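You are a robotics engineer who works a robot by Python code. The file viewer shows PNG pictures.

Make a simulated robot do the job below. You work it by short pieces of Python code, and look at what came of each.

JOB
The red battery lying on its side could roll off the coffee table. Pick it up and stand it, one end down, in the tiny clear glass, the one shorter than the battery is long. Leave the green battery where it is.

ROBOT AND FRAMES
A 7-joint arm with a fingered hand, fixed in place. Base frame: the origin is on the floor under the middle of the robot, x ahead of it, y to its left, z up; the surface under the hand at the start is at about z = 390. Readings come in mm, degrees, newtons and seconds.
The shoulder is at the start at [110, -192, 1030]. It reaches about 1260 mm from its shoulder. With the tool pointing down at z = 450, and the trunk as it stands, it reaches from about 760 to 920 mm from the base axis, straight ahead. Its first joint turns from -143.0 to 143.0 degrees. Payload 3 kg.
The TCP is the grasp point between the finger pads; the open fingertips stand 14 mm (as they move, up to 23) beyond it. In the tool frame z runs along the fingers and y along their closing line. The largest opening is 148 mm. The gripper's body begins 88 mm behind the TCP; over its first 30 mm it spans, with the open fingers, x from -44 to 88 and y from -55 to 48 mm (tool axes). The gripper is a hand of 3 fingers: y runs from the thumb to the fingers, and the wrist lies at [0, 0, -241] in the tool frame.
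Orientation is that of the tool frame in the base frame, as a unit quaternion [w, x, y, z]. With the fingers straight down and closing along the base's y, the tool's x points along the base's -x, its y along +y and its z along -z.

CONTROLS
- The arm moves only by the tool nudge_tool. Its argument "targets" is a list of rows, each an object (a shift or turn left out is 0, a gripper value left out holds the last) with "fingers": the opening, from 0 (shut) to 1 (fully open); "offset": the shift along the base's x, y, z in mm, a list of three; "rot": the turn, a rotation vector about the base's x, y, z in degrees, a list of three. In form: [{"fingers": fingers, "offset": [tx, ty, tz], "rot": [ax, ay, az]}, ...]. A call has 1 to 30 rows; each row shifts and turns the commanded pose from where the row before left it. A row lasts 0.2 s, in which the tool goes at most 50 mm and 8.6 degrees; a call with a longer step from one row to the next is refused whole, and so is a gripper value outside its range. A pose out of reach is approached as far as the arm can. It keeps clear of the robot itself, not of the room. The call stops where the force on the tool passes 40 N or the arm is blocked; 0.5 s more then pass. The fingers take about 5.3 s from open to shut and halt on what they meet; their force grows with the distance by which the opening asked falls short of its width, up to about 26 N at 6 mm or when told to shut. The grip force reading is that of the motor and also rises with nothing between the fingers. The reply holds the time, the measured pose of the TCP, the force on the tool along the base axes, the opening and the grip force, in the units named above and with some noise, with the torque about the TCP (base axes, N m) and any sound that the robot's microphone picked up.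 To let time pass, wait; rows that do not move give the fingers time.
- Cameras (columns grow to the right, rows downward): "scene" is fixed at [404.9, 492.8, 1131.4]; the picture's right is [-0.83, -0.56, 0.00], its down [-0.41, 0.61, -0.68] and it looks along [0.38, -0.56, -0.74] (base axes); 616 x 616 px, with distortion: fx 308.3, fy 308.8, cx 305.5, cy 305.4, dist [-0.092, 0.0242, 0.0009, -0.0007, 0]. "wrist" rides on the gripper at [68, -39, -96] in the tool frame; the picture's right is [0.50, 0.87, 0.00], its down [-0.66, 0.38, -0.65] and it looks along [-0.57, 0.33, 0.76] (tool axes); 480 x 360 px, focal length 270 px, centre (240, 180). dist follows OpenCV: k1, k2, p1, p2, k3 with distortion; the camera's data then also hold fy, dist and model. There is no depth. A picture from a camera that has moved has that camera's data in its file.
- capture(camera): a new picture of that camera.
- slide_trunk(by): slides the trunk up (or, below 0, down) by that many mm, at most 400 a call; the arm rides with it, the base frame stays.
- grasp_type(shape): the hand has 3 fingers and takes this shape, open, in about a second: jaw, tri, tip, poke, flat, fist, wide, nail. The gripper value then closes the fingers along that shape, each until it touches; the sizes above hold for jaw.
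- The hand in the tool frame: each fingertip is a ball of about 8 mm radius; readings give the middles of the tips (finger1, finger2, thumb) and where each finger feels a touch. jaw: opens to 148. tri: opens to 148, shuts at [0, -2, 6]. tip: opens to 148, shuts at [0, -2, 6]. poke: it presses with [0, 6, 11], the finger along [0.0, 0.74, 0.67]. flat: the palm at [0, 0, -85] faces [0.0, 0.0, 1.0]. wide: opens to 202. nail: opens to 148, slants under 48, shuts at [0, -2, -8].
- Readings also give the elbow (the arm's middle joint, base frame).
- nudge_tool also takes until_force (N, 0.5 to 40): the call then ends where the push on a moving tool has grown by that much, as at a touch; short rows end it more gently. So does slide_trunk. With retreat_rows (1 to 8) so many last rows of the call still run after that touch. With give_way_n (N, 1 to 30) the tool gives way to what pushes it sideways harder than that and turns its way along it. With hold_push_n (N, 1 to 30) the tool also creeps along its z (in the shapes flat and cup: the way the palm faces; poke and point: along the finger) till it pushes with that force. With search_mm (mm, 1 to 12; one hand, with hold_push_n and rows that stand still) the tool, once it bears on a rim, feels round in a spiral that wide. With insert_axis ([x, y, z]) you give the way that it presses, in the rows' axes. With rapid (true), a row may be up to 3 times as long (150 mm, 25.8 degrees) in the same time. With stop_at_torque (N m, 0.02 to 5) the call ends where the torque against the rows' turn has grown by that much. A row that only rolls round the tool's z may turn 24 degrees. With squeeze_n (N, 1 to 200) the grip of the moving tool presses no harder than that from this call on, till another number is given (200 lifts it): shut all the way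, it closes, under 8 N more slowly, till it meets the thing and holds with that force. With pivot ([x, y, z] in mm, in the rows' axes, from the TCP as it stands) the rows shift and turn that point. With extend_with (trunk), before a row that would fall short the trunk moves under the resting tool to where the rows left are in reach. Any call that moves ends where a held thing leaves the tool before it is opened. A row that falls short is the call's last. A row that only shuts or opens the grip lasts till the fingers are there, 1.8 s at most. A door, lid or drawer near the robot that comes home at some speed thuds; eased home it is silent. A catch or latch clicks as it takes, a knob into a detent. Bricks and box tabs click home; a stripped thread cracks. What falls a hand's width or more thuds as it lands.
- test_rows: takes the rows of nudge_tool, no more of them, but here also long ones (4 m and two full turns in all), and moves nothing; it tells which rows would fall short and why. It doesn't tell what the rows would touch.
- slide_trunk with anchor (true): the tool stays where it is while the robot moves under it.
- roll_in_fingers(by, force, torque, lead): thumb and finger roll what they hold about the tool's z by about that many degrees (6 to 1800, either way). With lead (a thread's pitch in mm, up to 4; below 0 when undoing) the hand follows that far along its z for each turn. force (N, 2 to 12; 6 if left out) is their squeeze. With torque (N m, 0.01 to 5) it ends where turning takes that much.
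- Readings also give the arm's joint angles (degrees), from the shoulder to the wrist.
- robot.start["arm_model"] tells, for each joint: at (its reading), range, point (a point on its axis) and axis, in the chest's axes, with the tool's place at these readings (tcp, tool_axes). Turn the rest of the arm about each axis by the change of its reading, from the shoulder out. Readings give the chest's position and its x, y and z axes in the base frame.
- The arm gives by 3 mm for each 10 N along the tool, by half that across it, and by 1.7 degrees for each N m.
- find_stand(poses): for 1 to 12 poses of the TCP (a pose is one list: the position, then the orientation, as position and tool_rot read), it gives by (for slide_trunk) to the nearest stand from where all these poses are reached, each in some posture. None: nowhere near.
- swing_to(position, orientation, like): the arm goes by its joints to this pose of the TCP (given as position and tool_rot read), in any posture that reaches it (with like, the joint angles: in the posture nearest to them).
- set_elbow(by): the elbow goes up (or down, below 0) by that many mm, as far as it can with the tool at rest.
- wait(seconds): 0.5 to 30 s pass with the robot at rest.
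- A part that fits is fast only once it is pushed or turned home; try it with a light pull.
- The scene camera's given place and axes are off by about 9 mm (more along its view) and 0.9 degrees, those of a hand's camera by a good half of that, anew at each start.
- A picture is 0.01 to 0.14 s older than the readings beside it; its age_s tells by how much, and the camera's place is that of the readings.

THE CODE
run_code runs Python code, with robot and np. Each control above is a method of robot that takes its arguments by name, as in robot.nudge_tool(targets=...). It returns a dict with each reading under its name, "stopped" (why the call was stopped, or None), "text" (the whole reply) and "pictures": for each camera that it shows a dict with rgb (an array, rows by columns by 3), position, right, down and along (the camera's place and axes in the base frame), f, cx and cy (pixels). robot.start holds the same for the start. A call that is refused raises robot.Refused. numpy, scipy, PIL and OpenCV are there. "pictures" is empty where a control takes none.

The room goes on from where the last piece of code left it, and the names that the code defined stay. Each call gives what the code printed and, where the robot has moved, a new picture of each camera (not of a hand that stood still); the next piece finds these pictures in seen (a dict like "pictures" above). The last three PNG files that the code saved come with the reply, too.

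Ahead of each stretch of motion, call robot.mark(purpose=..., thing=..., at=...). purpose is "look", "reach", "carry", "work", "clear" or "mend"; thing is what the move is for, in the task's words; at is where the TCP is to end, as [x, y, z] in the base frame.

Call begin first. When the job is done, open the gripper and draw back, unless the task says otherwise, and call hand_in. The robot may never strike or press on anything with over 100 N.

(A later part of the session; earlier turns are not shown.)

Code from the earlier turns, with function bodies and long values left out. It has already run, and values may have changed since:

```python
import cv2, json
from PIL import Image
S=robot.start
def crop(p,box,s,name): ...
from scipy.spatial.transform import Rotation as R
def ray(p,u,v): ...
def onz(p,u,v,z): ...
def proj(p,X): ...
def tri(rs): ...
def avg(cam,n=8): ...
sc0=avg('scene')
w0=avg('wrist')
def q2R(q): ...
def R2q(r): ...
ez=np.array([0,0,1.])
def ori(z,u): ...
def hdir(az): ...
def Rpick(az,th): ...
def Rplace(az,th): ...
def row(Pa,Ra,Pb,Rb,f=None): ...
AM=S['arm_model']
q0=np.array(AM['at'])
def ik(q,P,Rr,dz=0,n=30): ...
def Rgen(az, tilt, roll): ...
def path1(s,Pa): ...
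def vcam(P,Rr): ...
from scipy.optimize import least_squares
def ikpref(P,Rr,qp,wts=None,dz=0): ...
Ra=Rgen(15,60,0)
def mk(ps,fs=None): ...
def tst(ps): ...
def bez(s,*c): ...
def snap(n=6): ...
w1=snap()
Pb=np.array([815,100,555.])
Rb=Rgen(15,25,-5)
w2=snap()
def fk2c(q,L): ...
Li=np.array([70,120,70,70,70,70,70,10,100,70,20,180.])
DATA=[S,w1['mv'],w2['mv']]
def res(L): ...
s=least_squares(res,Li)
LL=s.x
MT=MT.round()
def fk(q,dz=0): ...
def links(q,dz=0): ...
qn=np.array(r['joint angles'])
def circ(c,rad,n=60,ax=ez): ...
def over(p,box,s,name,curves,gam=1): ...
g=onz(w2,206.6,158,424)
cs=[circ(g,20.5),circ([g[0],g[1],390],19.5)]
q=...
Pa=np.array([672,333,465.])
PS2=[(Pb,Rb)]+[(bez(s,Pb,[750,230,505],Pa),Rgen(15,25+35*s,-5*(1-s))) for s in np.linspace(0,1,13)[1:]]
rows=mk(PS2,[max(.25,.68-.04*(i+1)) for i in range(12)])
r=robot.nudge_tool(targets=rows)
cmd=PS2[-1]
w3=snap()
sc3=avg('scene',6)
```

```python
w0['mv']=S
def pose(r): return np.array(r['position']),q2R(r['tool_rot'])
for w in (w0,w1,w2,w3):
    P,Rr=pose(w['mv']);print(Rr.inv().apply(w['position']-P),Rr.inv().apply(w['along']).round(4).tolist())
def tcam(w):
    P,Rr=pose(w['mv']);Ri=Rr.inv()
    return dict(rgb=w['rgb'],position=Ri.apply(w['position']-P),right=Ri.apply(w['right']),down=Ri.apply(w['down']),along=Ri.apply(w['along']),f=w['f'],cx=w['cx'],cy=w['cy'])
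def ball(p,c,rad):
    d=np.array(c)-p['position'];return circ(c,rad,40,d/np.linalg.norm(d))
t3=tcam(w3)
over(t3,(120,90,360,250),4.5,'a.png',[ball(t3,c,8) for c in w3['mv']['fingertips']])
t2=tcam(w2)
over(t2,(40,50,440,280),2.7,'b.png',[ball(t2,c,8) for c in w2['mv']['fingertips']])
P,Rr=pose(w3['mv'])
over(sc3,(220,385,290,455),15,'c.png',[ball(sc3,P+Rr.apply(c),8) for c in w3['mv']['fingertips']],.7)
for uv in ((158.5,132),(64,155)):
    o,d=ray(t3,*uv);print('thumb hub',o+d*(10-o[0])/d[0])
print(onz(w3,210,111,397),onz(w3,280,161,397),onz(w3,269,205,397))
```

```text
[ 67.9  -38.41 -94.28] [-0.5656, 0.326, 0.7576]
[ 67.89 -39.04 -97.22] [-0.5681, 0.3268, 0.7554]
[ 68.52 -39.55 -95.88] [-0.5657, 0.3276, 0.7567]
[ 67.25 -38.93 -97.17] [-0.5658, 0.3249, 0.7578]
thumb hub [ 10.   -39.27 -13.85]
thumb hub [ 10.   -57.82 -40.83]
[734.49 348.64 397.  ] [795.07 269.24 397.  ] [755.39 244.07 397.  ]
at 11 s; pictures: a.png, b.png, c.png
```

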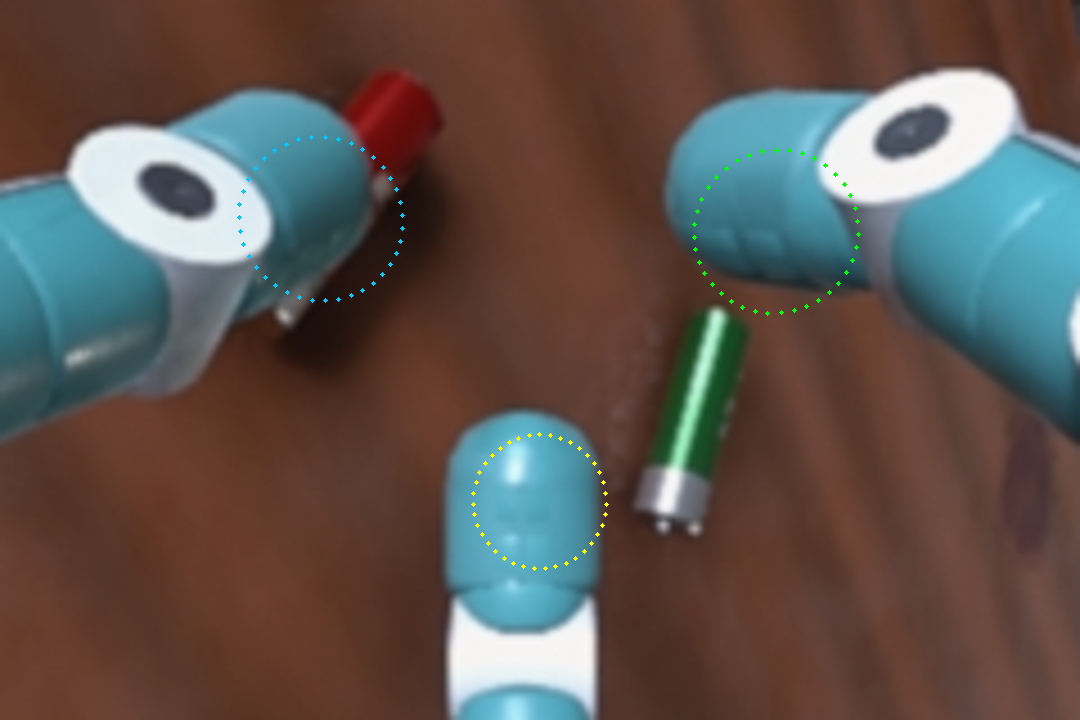

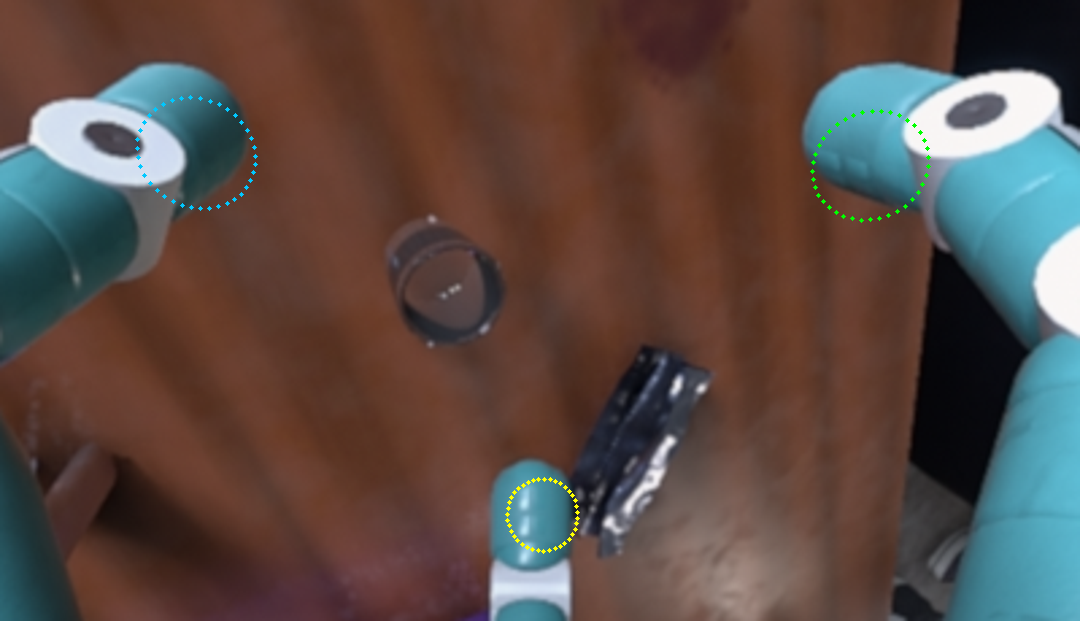

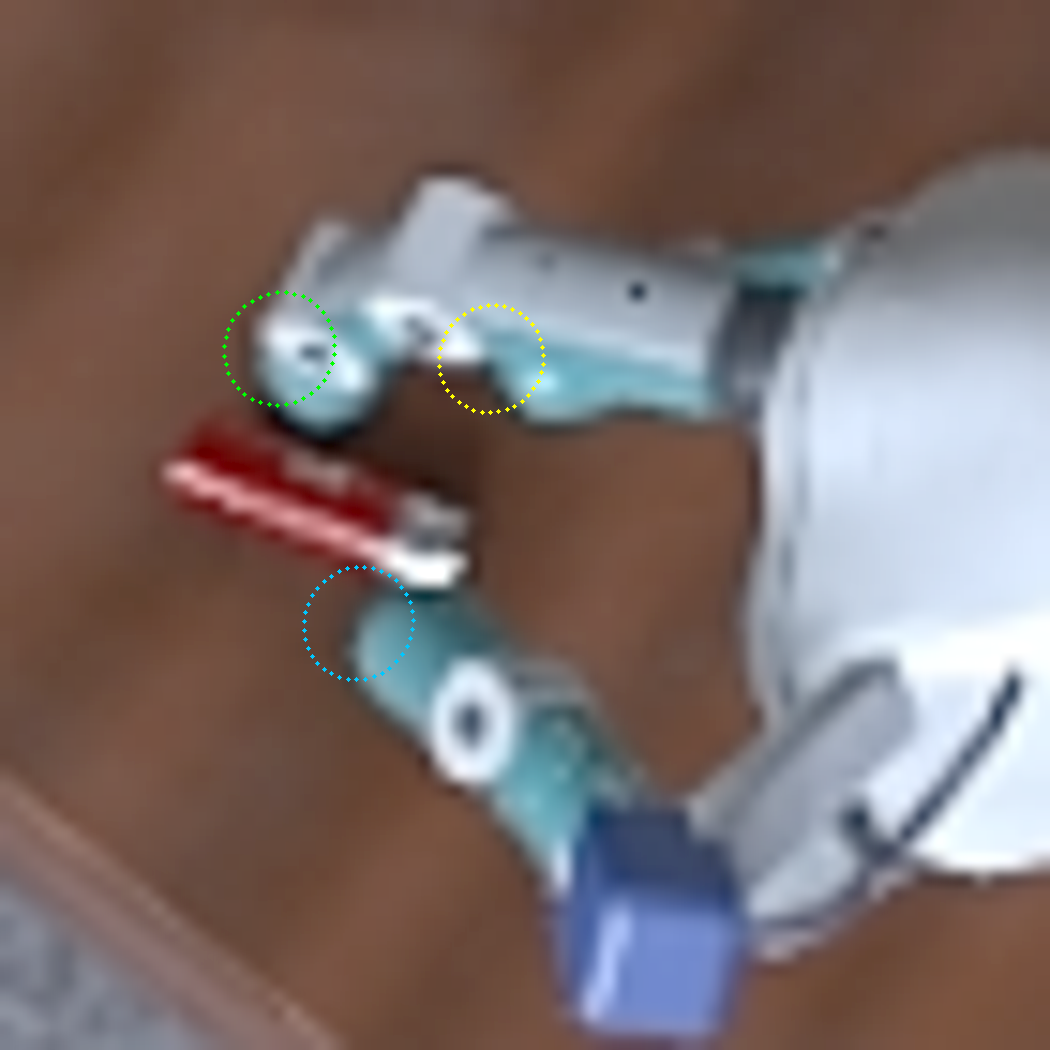

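```python
def grid(p,box,s,gam=.8,step=5):
    im=Image.fromarray(p['rgb']).crop(box); im=np.array(im.resize((int(im.width*s),int(im.height*s)),Image.BICUBIC))
    im=(255*(im/255.)**gam).astype(np.uint8)
    for u in range(-(-box[0]//step)*step,box[2],step):
        for v in range(-(-box[1]//step)*step,box[3],step):
            cv2.circle(im,(int((u+.5-box[0])*s),int((v+.5-box[1])*s)),1,(255,255,0),-1)
        if u%(2*step)==0: cv2.putText(im,str(u),(int((u+.5-box[0])*s)-12,12),0,.42,(255,255,0),1)
    for v in range(-(-box[1]//step)*step,box[3],step):
        if v%(2*step)==0: cv2.putText(im,str(v),(0,int((v+.5-box[1])*s)+4),0,.42,(255,255,0),1)
    return im
def sv(im,n): Image.fromarray(im).save(n)
sv(grid(w3,(150,95,320,235),7),'a.png')
sv(np.vstack([np.hstack([grid(sc0,(225,400,260,435),15),grid(sc0,(228,362,263,397),15)]),np.hstack([grid(sc0,(220,300,255,335),15),grid(sc0,(258,145,328,215),7.5)])]),'b.png')
sv(grid(w3,(300,0,400,330),3.3,step=10),'c.png')
```

```text
at 11 s; pictures: a.png, b.png, c.png
```

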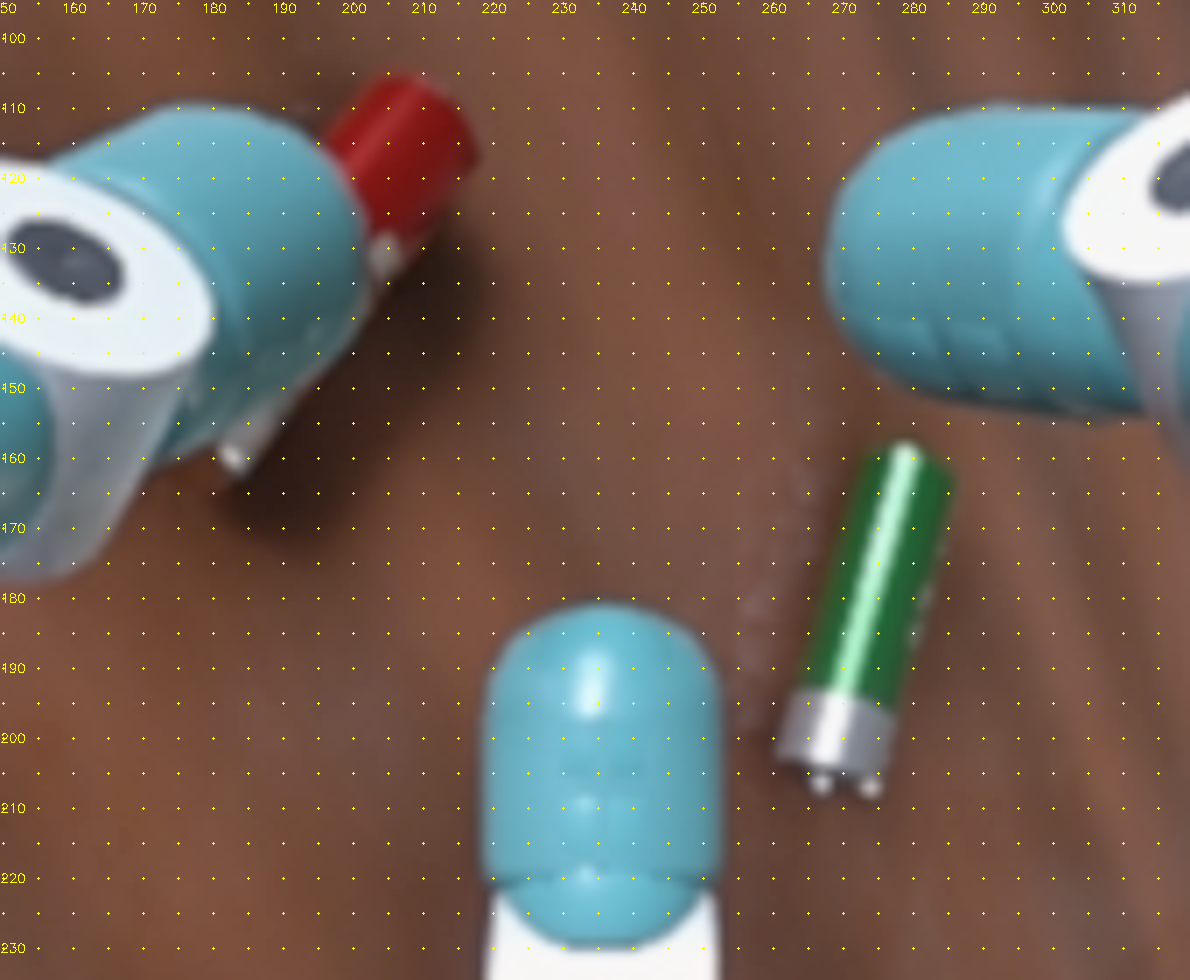

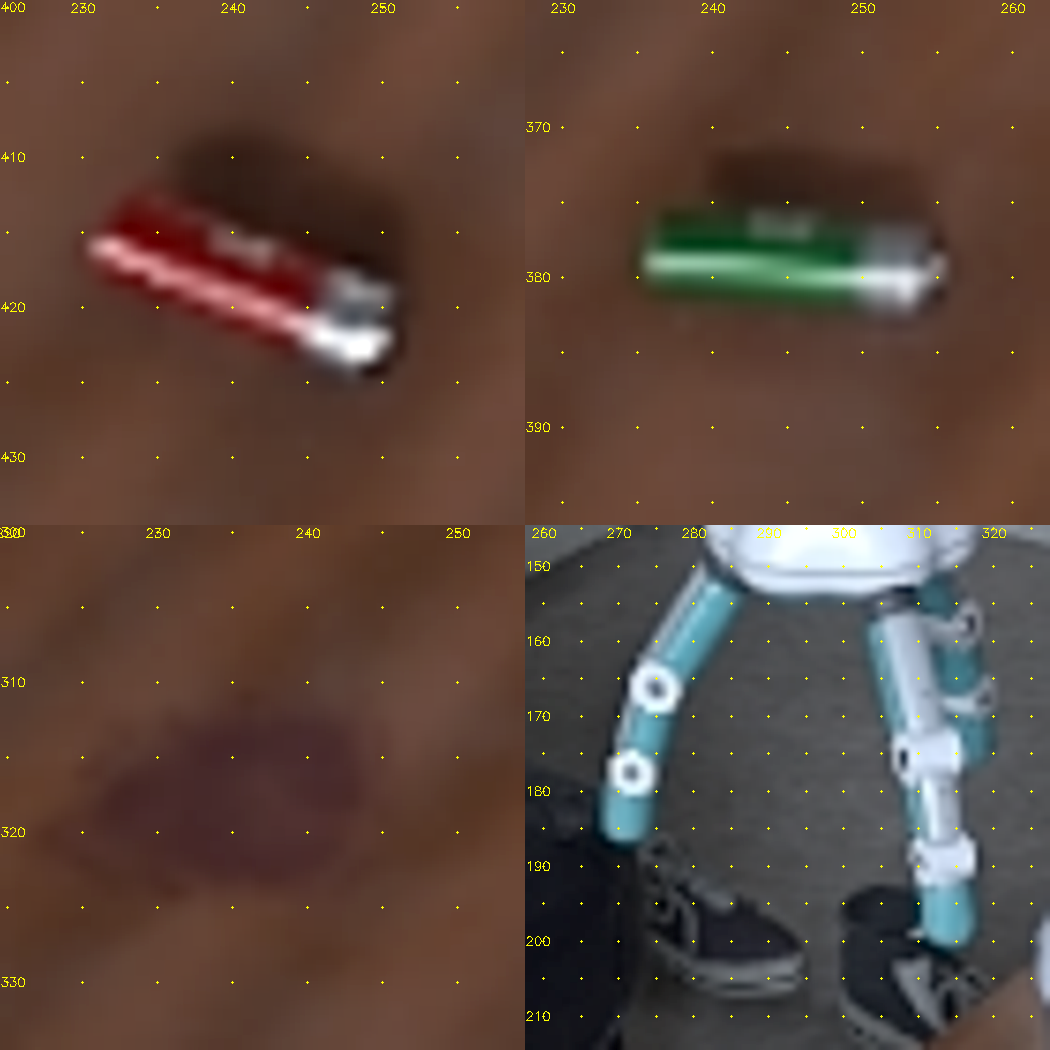

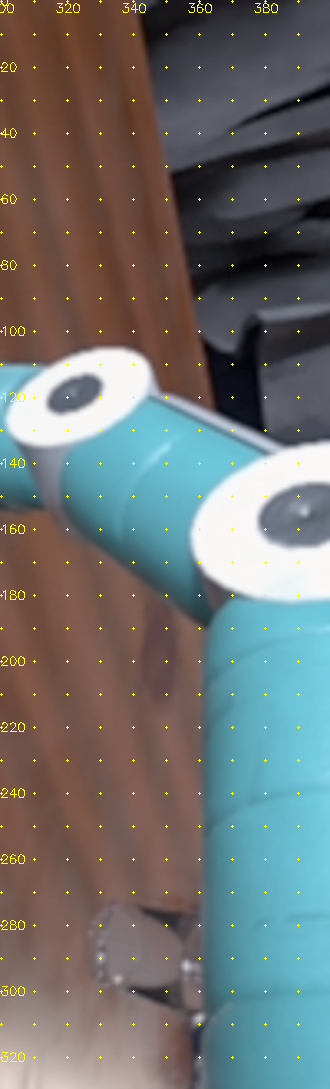

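```python
cT=np.array([67.9,-39.2,-96.1])
cR=np.c_[[.5,.866,0],[-.6556,.3785,-.6534],[-.5659,.3267,.757]]; cR=R.from_matrix(cR).as_matrix()
def toolpose(w):
    M=R.from_matrix(np.c_[w['right'],w['down'],w['along']]@cR.T); return w['position']-M.apply(cT),M
def corr(p,x):
    M=np.c_[p['right'],p['down'],p['along']];q=dict(p);q['position']=p['position']+M@x[:3]
    M=M@R.from_rotvec(x[3:6],degrees=True).as_matrix();q['right'],q['down'],q['along']=M.T;return q
def tips(w):
    P,Rr=toolpose(w);return P+Rr.apply(w['mv']['fingertips'])
tipobs=[(w3,w3,[(288.5,130.5),(235.7,197.6),(180.5,130.5)]),(w2,w2,[(361.5,97),(236.2,235),(106.5,97)]),
        (sc0,w3,[(241,409.7),(255.8,409.3),(246.2,427.7)]),(sc0,w0,[(313.8,197.3),(270.6,183.8),(316.5,173)])]
obs=[('st',w0,350.5,134.5,1.5),('st',w1,331.5,44,2),('st',w2,291,51,2),('st',w3,347.5,197,2),('st',sc0,235.7,318,1),
     ('rim',w2,206.8,158.4,.7),('rim',sc0,279,313.5,.5),('rim',w0,390,62,1.5),('gb',w2,197,147.3,1),('gb',sc0,280,321.3,.6),('gb',w3,335,286,1.5),
     ('g1',w3,280,161.5,1),('g1',sc0,236,378.3,.4),('g2',w3,268.5,203.7,1),('g2',sc0,253.8,379.3,.4),
     ('r1',w3,211,112,1),('r1',sc0,231.7,414.8,.4),('r2',sc0,249,421.3,.4),('r2',w3,177.5,157.5,1.5)]
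def pts(x):
    zt=x[12];return dict(st=[x[13],x[14],zt],rim=[x[15],x[16],zt+x[17]],gb=[x[15],x[16],zt],g1=[x[18],x[19],zt+7],g2=[x[20],x[21],zt+7],r1=[x[22],x[23],zt+7],r2=[x[24],x[25],zt+7])
def cc(p,x): return corr(p,x[6:12] if 'dist' in p else x[:6])
def resb(x):
    e=[x[:3]/3.5,x[3:6]/.35,x[6:9]/7,x[9:12]/.6,[(x[12]-390)/5]];Q=pts(x)
    for c,w,uv in tipobs:
        for T,u in zip(tips(w),uv): e.append((proj(cc(c,x),T)-u)/(.6 if 'dist' in c else 2))
    for n,c,u,v,sg in obs: e.append((proj(cc(c,x),Q[n])-[u,v])/sg)
    return np.concatenate(e)
x0=np.r_[np.zeros(12),388,950,107,823,42,33,795,269,755,244,734,348,686,335]
s=least_squares(resb,x0);X=s.x;print(X[:6],X[6:12],{k:np.round(v,1).tolist() for k,v in pts(X).items()});print(s.fun.round(1));print(np.sqrt(np.diag(np.linalg.inv(s.jac.T@s.jac))))
Q=pts(X);d=np.subtract(Q['r1'],Q['r2']);print(np.linalg.norm(d),np.degrees(np.arctan2(d[1],d[0])),np.linalg.norm(np.subtract(Q['g1'],Q['g2'])))
print(toolpose(w3)[0],cmd[0],(toolpose(w3)[1]*cmd[1].inv()).as_rotvec(degrees=True))
```

```text
[2.   3.96 2.46 0.05 0.06 0.12] [ 2.66 -5.59 13.05 -0.56 -0.9   0.03] {'st': [948.6, 105.4, 390.0], 'rim': [823.5, 39.7, 425.8], 'gb': [823.5, 39.7, 390.0], 'g1': [796.5, 262.9, 397.0], 'g2': [756.3, 238.8, 397.0], 'r1': [736.2, 342.6, 397.0], 'r2': [690.8, 329.9, 397.0]}
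[ 0.6  1.1  0.7  0.2  0.2  0.3  0.4 -0.8  1.9 -0.9 -1.5  0.   0.  -0.6
  1.6 -0.4 -0.8  1.9  0.3 -1.1  0.6  0.5 -0.6 -1.  -1.7  0.7 -1.6 -0.1
 -0.1  1.  -0.9 -0.7 -0.1  0.9 -0.5  0.3 -0.1  0.1 -0.6 -0.8 -0.9  0.6
 -0.8  1.   0.1 -0.3 -0.4  0.1  1.2 -0.3  1.1 -1.  -0.4  0.3 -1.2 -0.4
  0.5 -1.4 -0.1  0.7  0.3 -0.2  0.5  0.7  1.4 -1.3  0.8  0.3 -0.1  0.2
  0.3  0.2 -0.2 -0.2 -0.3]
[0.63 0.63 0.9  0.19 0.19 0.22 3.67 4.57 1.72 0.29 0.26 0.12 1.42 1.46
 1.31 0.65 0.96 1.7  1.53 1.04 1.36 1.11 1.32 0.73 1.17 0.86]
47.05047563587176 15.638673900843886 46.805481215334794
[671.93 332.87 465.13] [672. 333. 465.] [-0.03  0.14  0.24]
at 11 s; pictures: none, as the robot has not moved
```

```python
TH=33; az=15.6; a=hdir(az)
Rg=Rpick(az,TH); pinchT=np.array([-7.1,-4.1,6.2])
pinch=np.array(Q['r2'])+7*a; pinch[2]=398.5
Pg=pinch-Rg.apply(pinchT); print(Pg)
from scipy.spatial.transform import Slerp
def line(P,Rr,n,ease=True):
    sl=Slerp([0,1],R.concatenate([cmd[1],Rr])); ss=np.linspace(0,1,n+1)
    if ease: ss=.5*ss+.5*(3*ss**2-2*ss**3)
    return [(cmd[0]+(P-cmd[0])*s,sl(s)) for s in ss]
ps=line(Pg+[0,0,14],Rg,5)
r=robot.nudge_tool(targets=mk(ps,[.21]*5));print(r['text']);cmd=ps[-1]
w4=snap(8);w4['mv']=r;sc4=avg('scene',6)
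c4=cc(w4,X)
def batt(p1,p2,rad=7):
    d=np.subtract(p2,p1);d/=np.linalg.norm(d);return circ(p1,rad,30,d)+circ(p2,rad,30,d)
over(c4,(160,70,320,230),6.5,'a.png',[batt(Q['r1'],Q['r2'])]+[ball(c4,T,8) for T in tips(w4)],.8)
c=cc(sc4,X);over(c,(215,385,285,455),14,'b.png',[batt(Q['r1'],Q['r2'])]+[ball(c,T,8) for T in tips(w4)],.7)
print(tips(w4),toolpose(w4)[0],cmd[0])
```

```text
[696.88 331.58 408.75]
t: 13.1
position: [697.6, 331.6, 423.8]
tool_rot: [0.062, 0.81, 0.339, 0.474]
force: [0.4, -0.1, 0.0]
wrist_torque: [-0.01, 0.0, 0.0]
opening: 30.6
grip_force: 0.1
shape: jaw
fingertips: [[21.3, 11.8, 6.0], [-19.3, 12.2, 6.2], [0.8, -22.8, 6.5]]
joint angles: [-27.7, 6.3, -25.3, 20.8, -68.9, -16.8, 82.8]
elbow: [239.3, 133.6, 542.9]
joints allow a turn about the tool's z of: [90.0, -300.0]
trunk travel left (down, up): [-148.0, 742.0]
chest position: [1.3, 0.3, 945.7]
chest axes: [[1.0, 0.0, -0.0009], [0.0, 1.0, 0.0], [0.0009, 0.0, 1.0]]
[[713.63 337.16 440.38]
 [700.94 312.15 411.01]
 [690.48 351.13 410.61]] [696.14 331.85 423.21] [696.88 331.58 422.75]
at 13 s; pictures: scene, wrist, a.png, b.png
```

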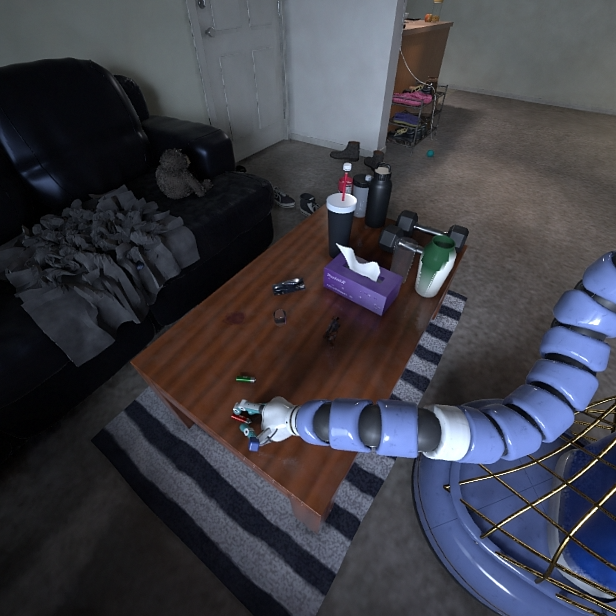

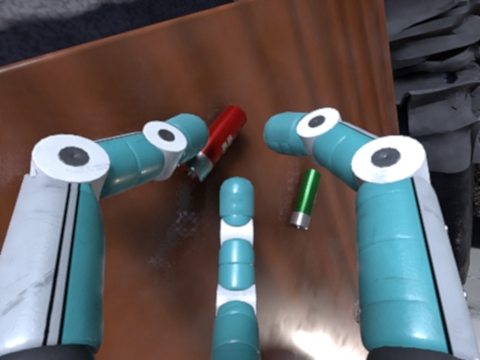

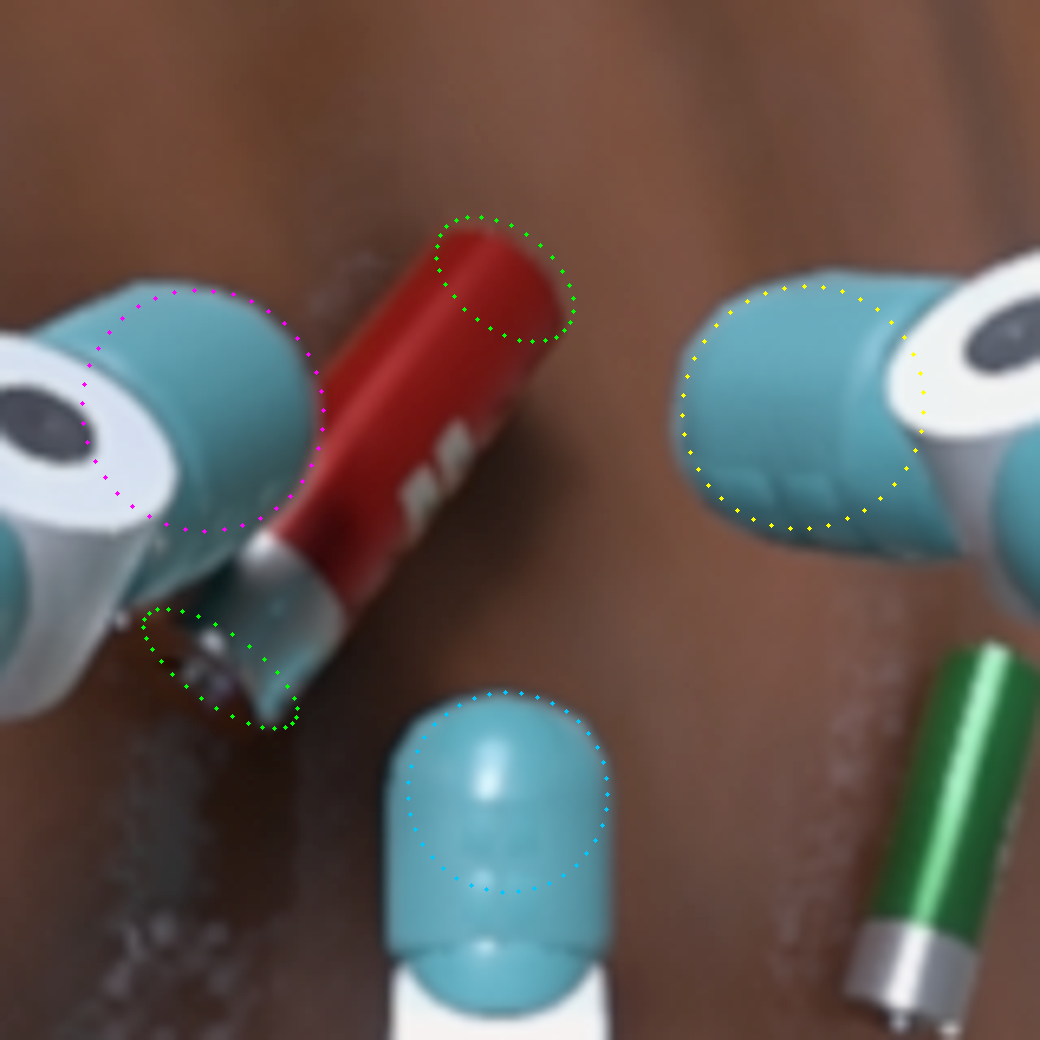

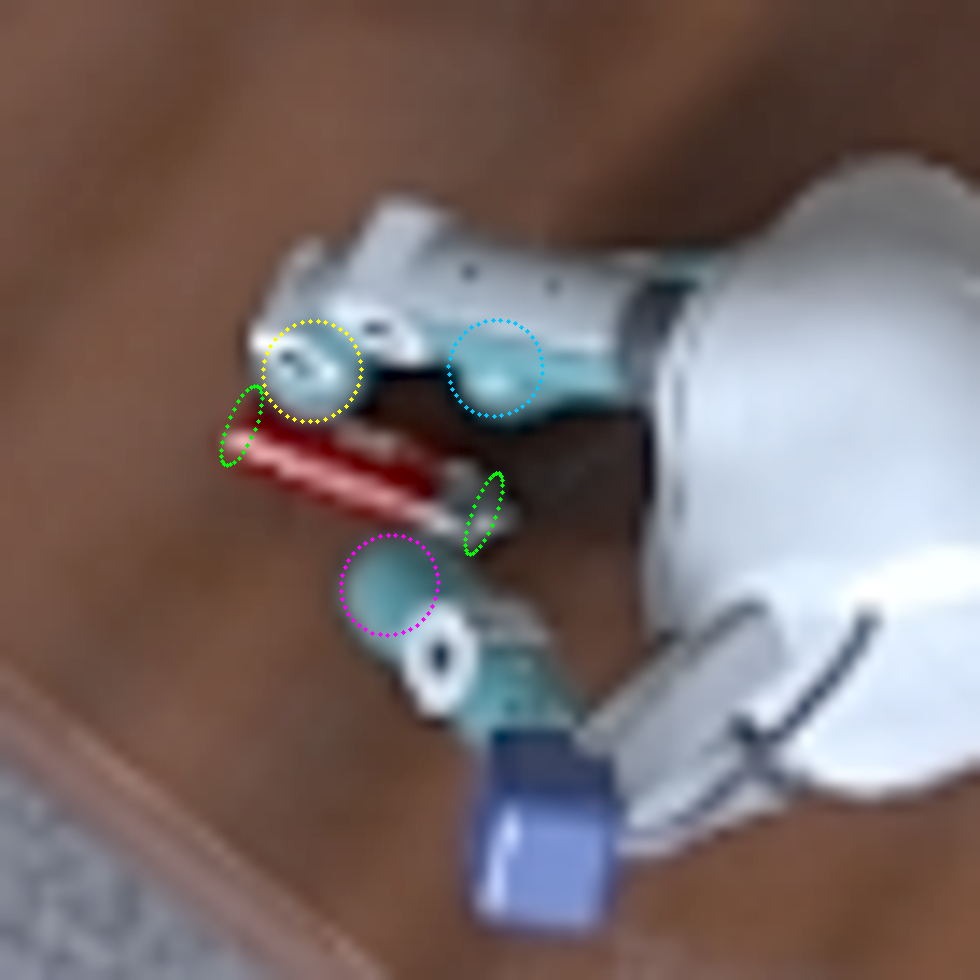

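```python
obs+=[('r1',w4,236.3,113.7,.7),('r2',w4,194.1,172.1,.7),('g1',w4,312.6,172.3,1),('g2',w4,299.2,223.8,1)]
tipobs+=[(w4,w4,[(283.3,131.5),(236.2,192),(189,133)])]
s=least_squares(resb,X);X=s.x;print(X[:6],X[6:12],{k:np.round(v,1).tolist() for k,v in pts(X).items()});print(s.fun.round(1))
Q=pts(X);d=np.subtract(Q['r1'],Q['r2']);print(np.linalg.norm(d),np.degrees(np.arctan2(d[1],d[0])),np.linalg.norm(np.subtract(Q['g1'],Q['g2'])))
c4=cc(w4,X)
over(c4,(160,70,320,230),6.5,'a.png',[batt(Q['r1'],Q['r2'],6.5)]+[ball(c4,T,8) for T in tips(w4)],.6)
```

```text
[2.23 3.99 2.5  0.06 0.01 0.12] [ 2.52 -5.17 13.39 -0.53 -0.9   0.04] {'st': [948.9, 105.3, 389.6], 'rim': [823.6, 39.5, 425.6], 'gb': [823.6, 39.5, 389.6], 'g1': [796.7, 262.6, 396.6], 'g2': [757.0, 238.7, 396.6], 'r1': [736.1, 342.2, 396.6], 'r2': [691.7, 329.6, 396.6]}
[ 0.6  1.1  0.7  0.2  0.   0.4  0.4 -0.7  1.9 -0.9 -1.5  0.1 -0.1 -0.7
  1.6 -0.5 -0.8  1.7  0.3 -1.3  0.5  0.4 -0.6 -1.2 -1.7  0.7 -1.6 -0.
  0.   1.  -0.7 -0.7 -0.2  0.9 -0.5  0.3 -0.2 -0.3  0.4  0.6 -0.3  0.8
 -0.1  0.1 -0.6 -0.9 -0.9  0.6 -0.8  1.   0.  -0.3 -0.3  0.1  1.2 -0.2
  1.2 -1.1 -0.5  0.4 -1.3 -0.4  0.7 -1.5 -0.1  0.4  0.4 -0.1  0.6  0.7
  1.  -1.6  0.7 -0.   0.4  0.6  0.4 -0.1 -0.6  0.2 -0.5  0.3 -0.4 -0.3
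  0.1  0.4 -0.1 -0.1  0.5]
46.23318614810299 15.814737188929076 46.35321096773155
at 13 s; pictures: a.png
```

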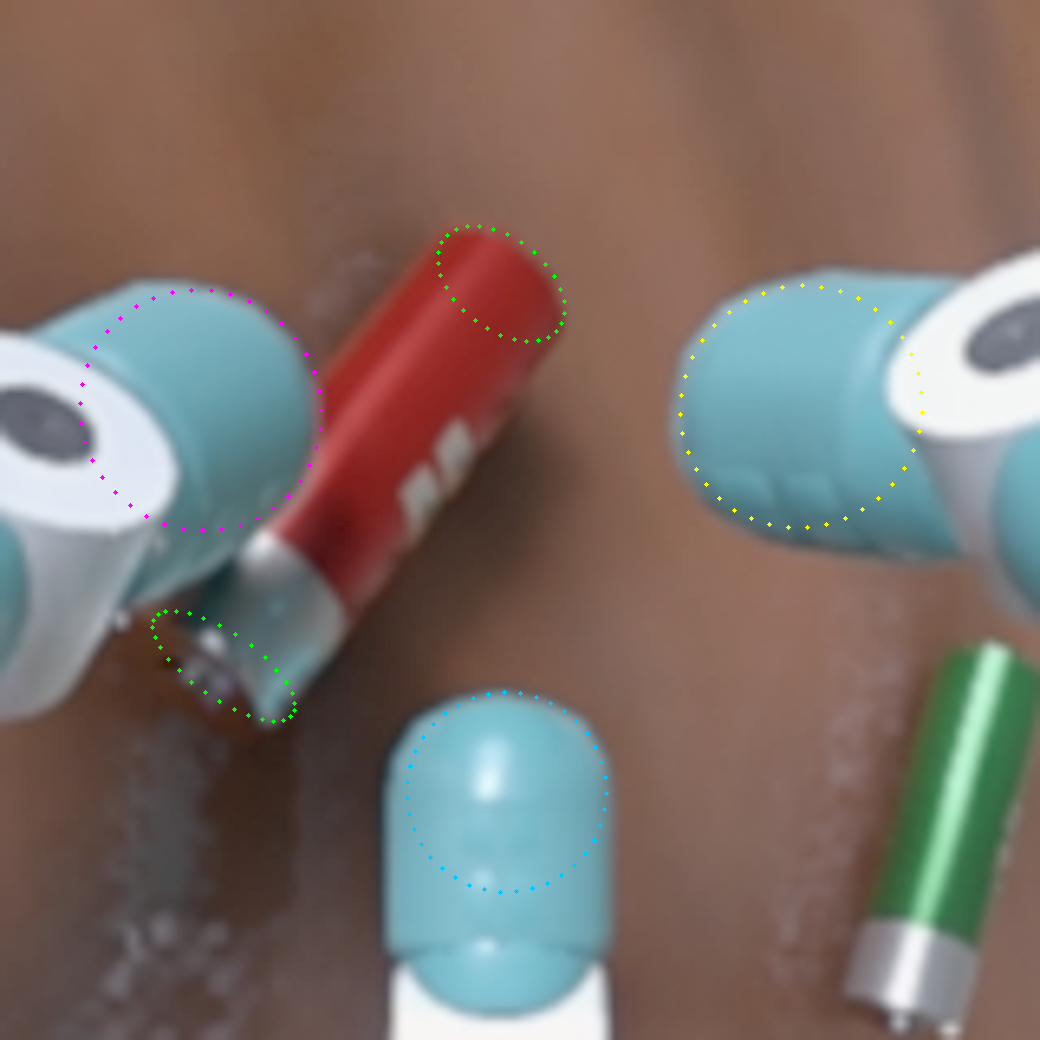

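```python
pinch=np.array(Q['r2'])+7*a; pinch[2]=398.5
Pg=pinch-Rg.apply(pinchT); dxy=(Pg-cmd[0])*[1,1,0]+[.3,0,0]; print(dxy)
rows=[{'offset':[dxy[0],dxy[1],-4],'fingers':.185},{'offset':[0,0,-3.5]},{'offset':[0,0,-2]}]+[{'offset':[0,0,-.8]}]*11
r=robot.nudge_tool(targets=rows,until_force=2.5);print(r['text'])
w5=snap(8);w5['mv']=r
c5=cc(w5,X)
over(c5,(160,70,320,230),6.5,'a.png',[batt(Q['r1'],Q['r2'],6.5)]+[ball(c5,T,8) for T in tips(w5)],.7)
print(tips(w5),toolpose(w5)[0])
```

```text
[ 1.11 -0.26  0.  ]
t: 15.3
position: [698.3, 330.9, 411.4]
tool_rot: [0.062, 0.811, 0.339, 0.473]
force: [-0.2, -0.9, 1.3]
wrist_torque: [0.03, 0.02, 0.01]
opening: 26.6
grip_force: 0.2
shape: jaw
fingertips: [[19.0, 11.4, 5.6], [-19.2, 11.1, 6.0], [-0.3, -21.0, 5.2]]
touch: [-, -, [-4.2, -22.7, 15.0]]
joint angles: [-27.4, 6.2, -24.8, 20.4, -68.6, -16.4, 84.3]
elbow: [248.3, 130.7, 538.8]
joints allow a turn about the tool's z of: [80.0, -300.0]
trunk travel left (down, up): [-148.0, 742.0]
chest position: [1.3, 0.2, 945.7]
chest axes: [[1.0, 0.0, -0.0008], [0.0, 1.0, 0.0001], [0.0008, -0.0001, 1.0]]
stopped in row 9: the force on the tool changed by as much as was asked; the commanded pose now lies on the row's line, as far along as the tool got
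[[712.85 336.95 426.6 ]
 [700.73 314.06 398.52]
 [690.41 349.85 399.17]] [696.6  332.87 411.05]
at 15 s; pictures: scene, wrist, a.png
```

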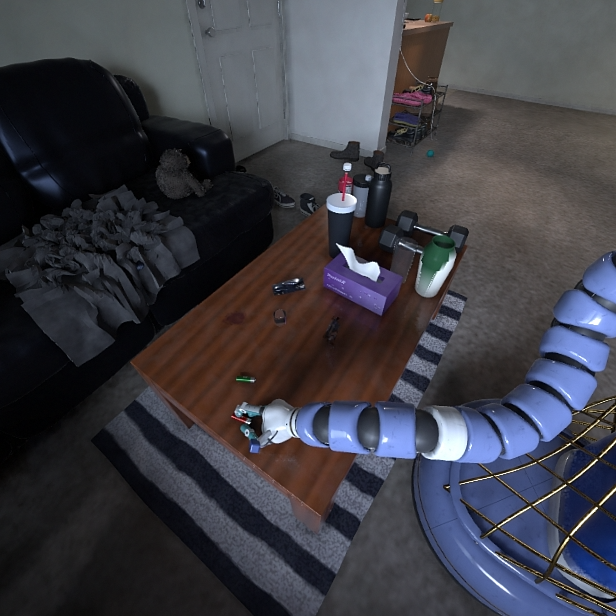

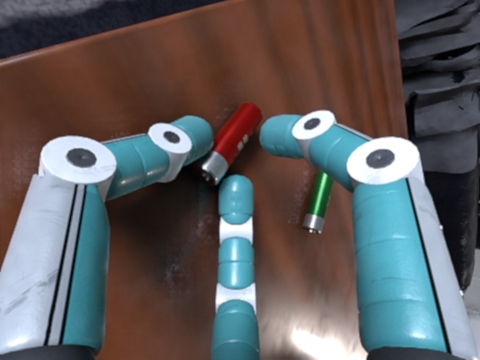

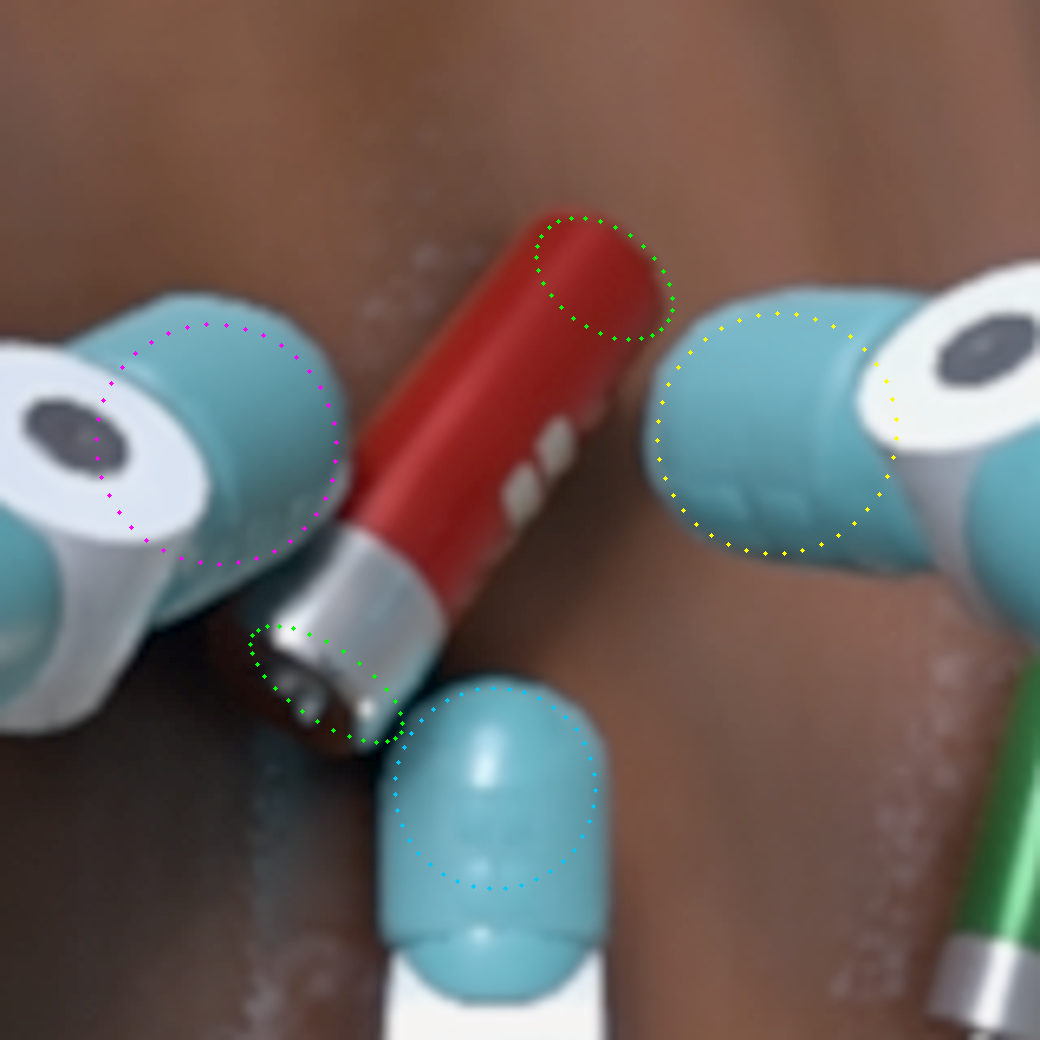

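```python
rows=[{'offset':[.3,0,-.6],'fingers':.14},{'offset':[0,0,-1.0],'fingers':.088}]+[{'fingers':.088}]*3
r=robot.nudge_tool(targets=rows,squeeze_n=12);print(r['text'])
w6=snap(8);w6['mv']=r
c6=cc(w6,X)
over(c6,(160,70,320,230),6.5,'a.png',[batt(Q['r1'],Q['r2'],6.5)]+[ball(c6,T,8) for T in tips(w6)],.7)
print(tips(w6),toolpose(w6)[0])
```

```text
t: 16.9
position: [698.6, 330.8, 410.8]
tool_rot: [0.062, 0.811, 0.339, 0.473]
force: [-0.2, 0.3, 0.5]
mean force: [-0.1, 0.07, 0.06]
wrist_torque: [0.04, 0.02, 0.0]
opening: 17.3
grip_force: 10.2
shape: jaw
fingertips: [[3.3, 2.1, 0.0], [-10.9, 8.7, 3.2], [-0.1, -14.6, 4.0]]
touch: [-, [-7.7, 3.6, 5.4], [-3.8, -8.6, 4.4]]
joint angles: [-27.4, 6.2, -24.7, 20.4, -68.6, -16.4, 84.3]
elbow: [240.8, 131.7, 537.3]
joints allow a turn about the tool's z of: [80.0, -300.0]
trunk travel left (down, up): [-148.0, 742.0]
chest position: [1.4, 0.3, 945.7]
chest axes: [[1.0, 0.0, -0.0009], [0.0, 1.0, 0.0001], [0.0009, -0.0001, 1.0]]
[[699.51 331.74 412.56]
 [700.77 318.77 403.31]
 [693.42 343.28 400.88]] [697.41 331.33 409.29]
at 17 s; pictures: scene, wrist, a.png
```

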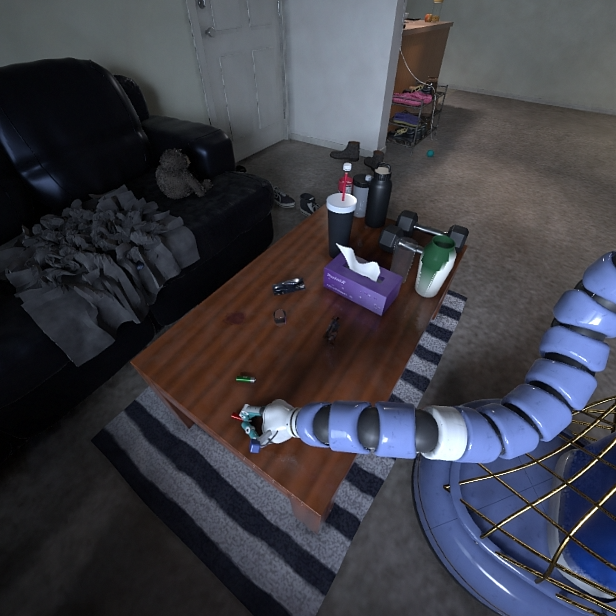

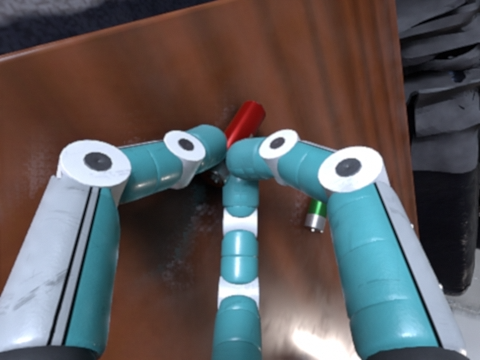

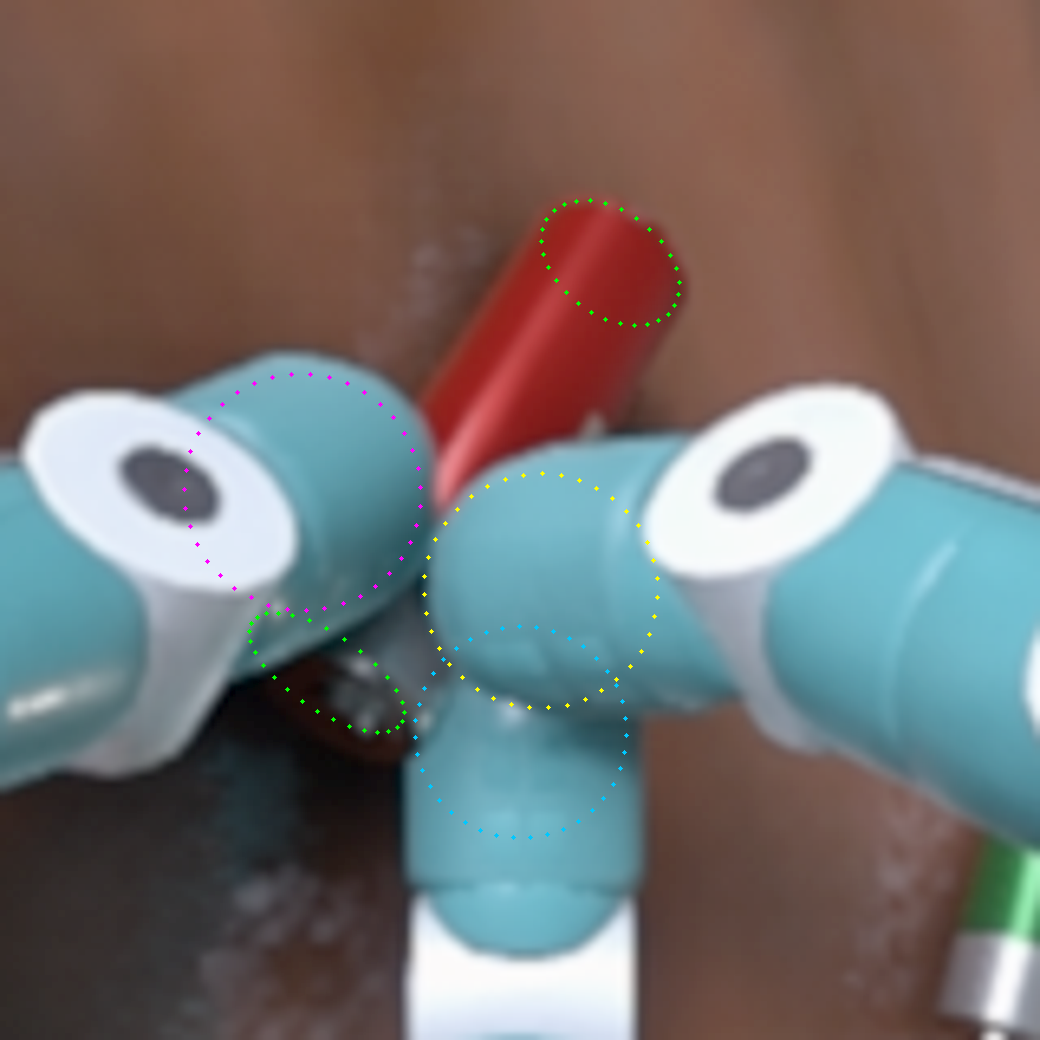

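```python
robot.mark(purpose='carry',thing='red battery',at=[815,38,437])
rows=[{'offset':[0,0,z]} for z in (3,6,8,8,8,7)]
r=robot.nudge_tool(targets=rows);print(r['text'])
w7=snap(8);w7['mv']=r;sc7=avg('scene',6)
c7=cc(w7,X)
P6,R6=toolpose(w6);P7,R7=toolpose(w7)
b1T=R6.inv().apply(Q['r1']-P6);b2T=R6.inv().apply(Q['r2']-P6)
bb=batt(P7+R7.apply(b1T),P7+R7.apply(b2T),6.5)
over(c7,(160,70,320,230),6.5,'a.png',[bb]+[ball(c7,T,8) for T in tips(w7)],.7)
c=cc(sc7,X);over(c,(215,385,285,455),14,'b.png',[bb]+[ball(c,T,8) for T in tips(w7)],.7)
print(tips(w7),P7)
```

```text
t: 18.7
position: [699.5, 332.4, 448.3]
tool_rot: [0.061, 0.81, 0.34, 0.474]
force: [-0.1, 0.3, 0.4]
wrist_torque: [0.03, 0.03, 0.01]
opening: 11.6
grip_force: 0.2
shape: jaw
fingertips: [[9.4, 5.8, 4.7], [-12.0, 3.7, 3.8], [0.2, -13.4, 5.8]]
joint angles: [-28.8, 6.6, -26.0, 21.6, -68.4, -17.6, 79.5]
elbow: [241.5, 138.9, 556.9]
joints allow a turn about the tool's z of: [90.0, -300.0]
trunk travel left (down, up): [-148.0, 742.0]
chest position: [1.4, 0.3, 945.7]
chest axes: [[1.0, 0.0, -0.0009], [0.0, 1.0, 0.0], [0.0009, 0.0, 1.0]]
stopped in row 6: the held thing left the tool; the commanded pose is now the measured one
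[[709.98 334.43 455.95]
 [701.34 322.8  440.04]
 [698.46 343.69 440.6 ]] [700.3  332.08 449.25]
at 20 s; pictures: scene, wrist, a.png, b.png
```

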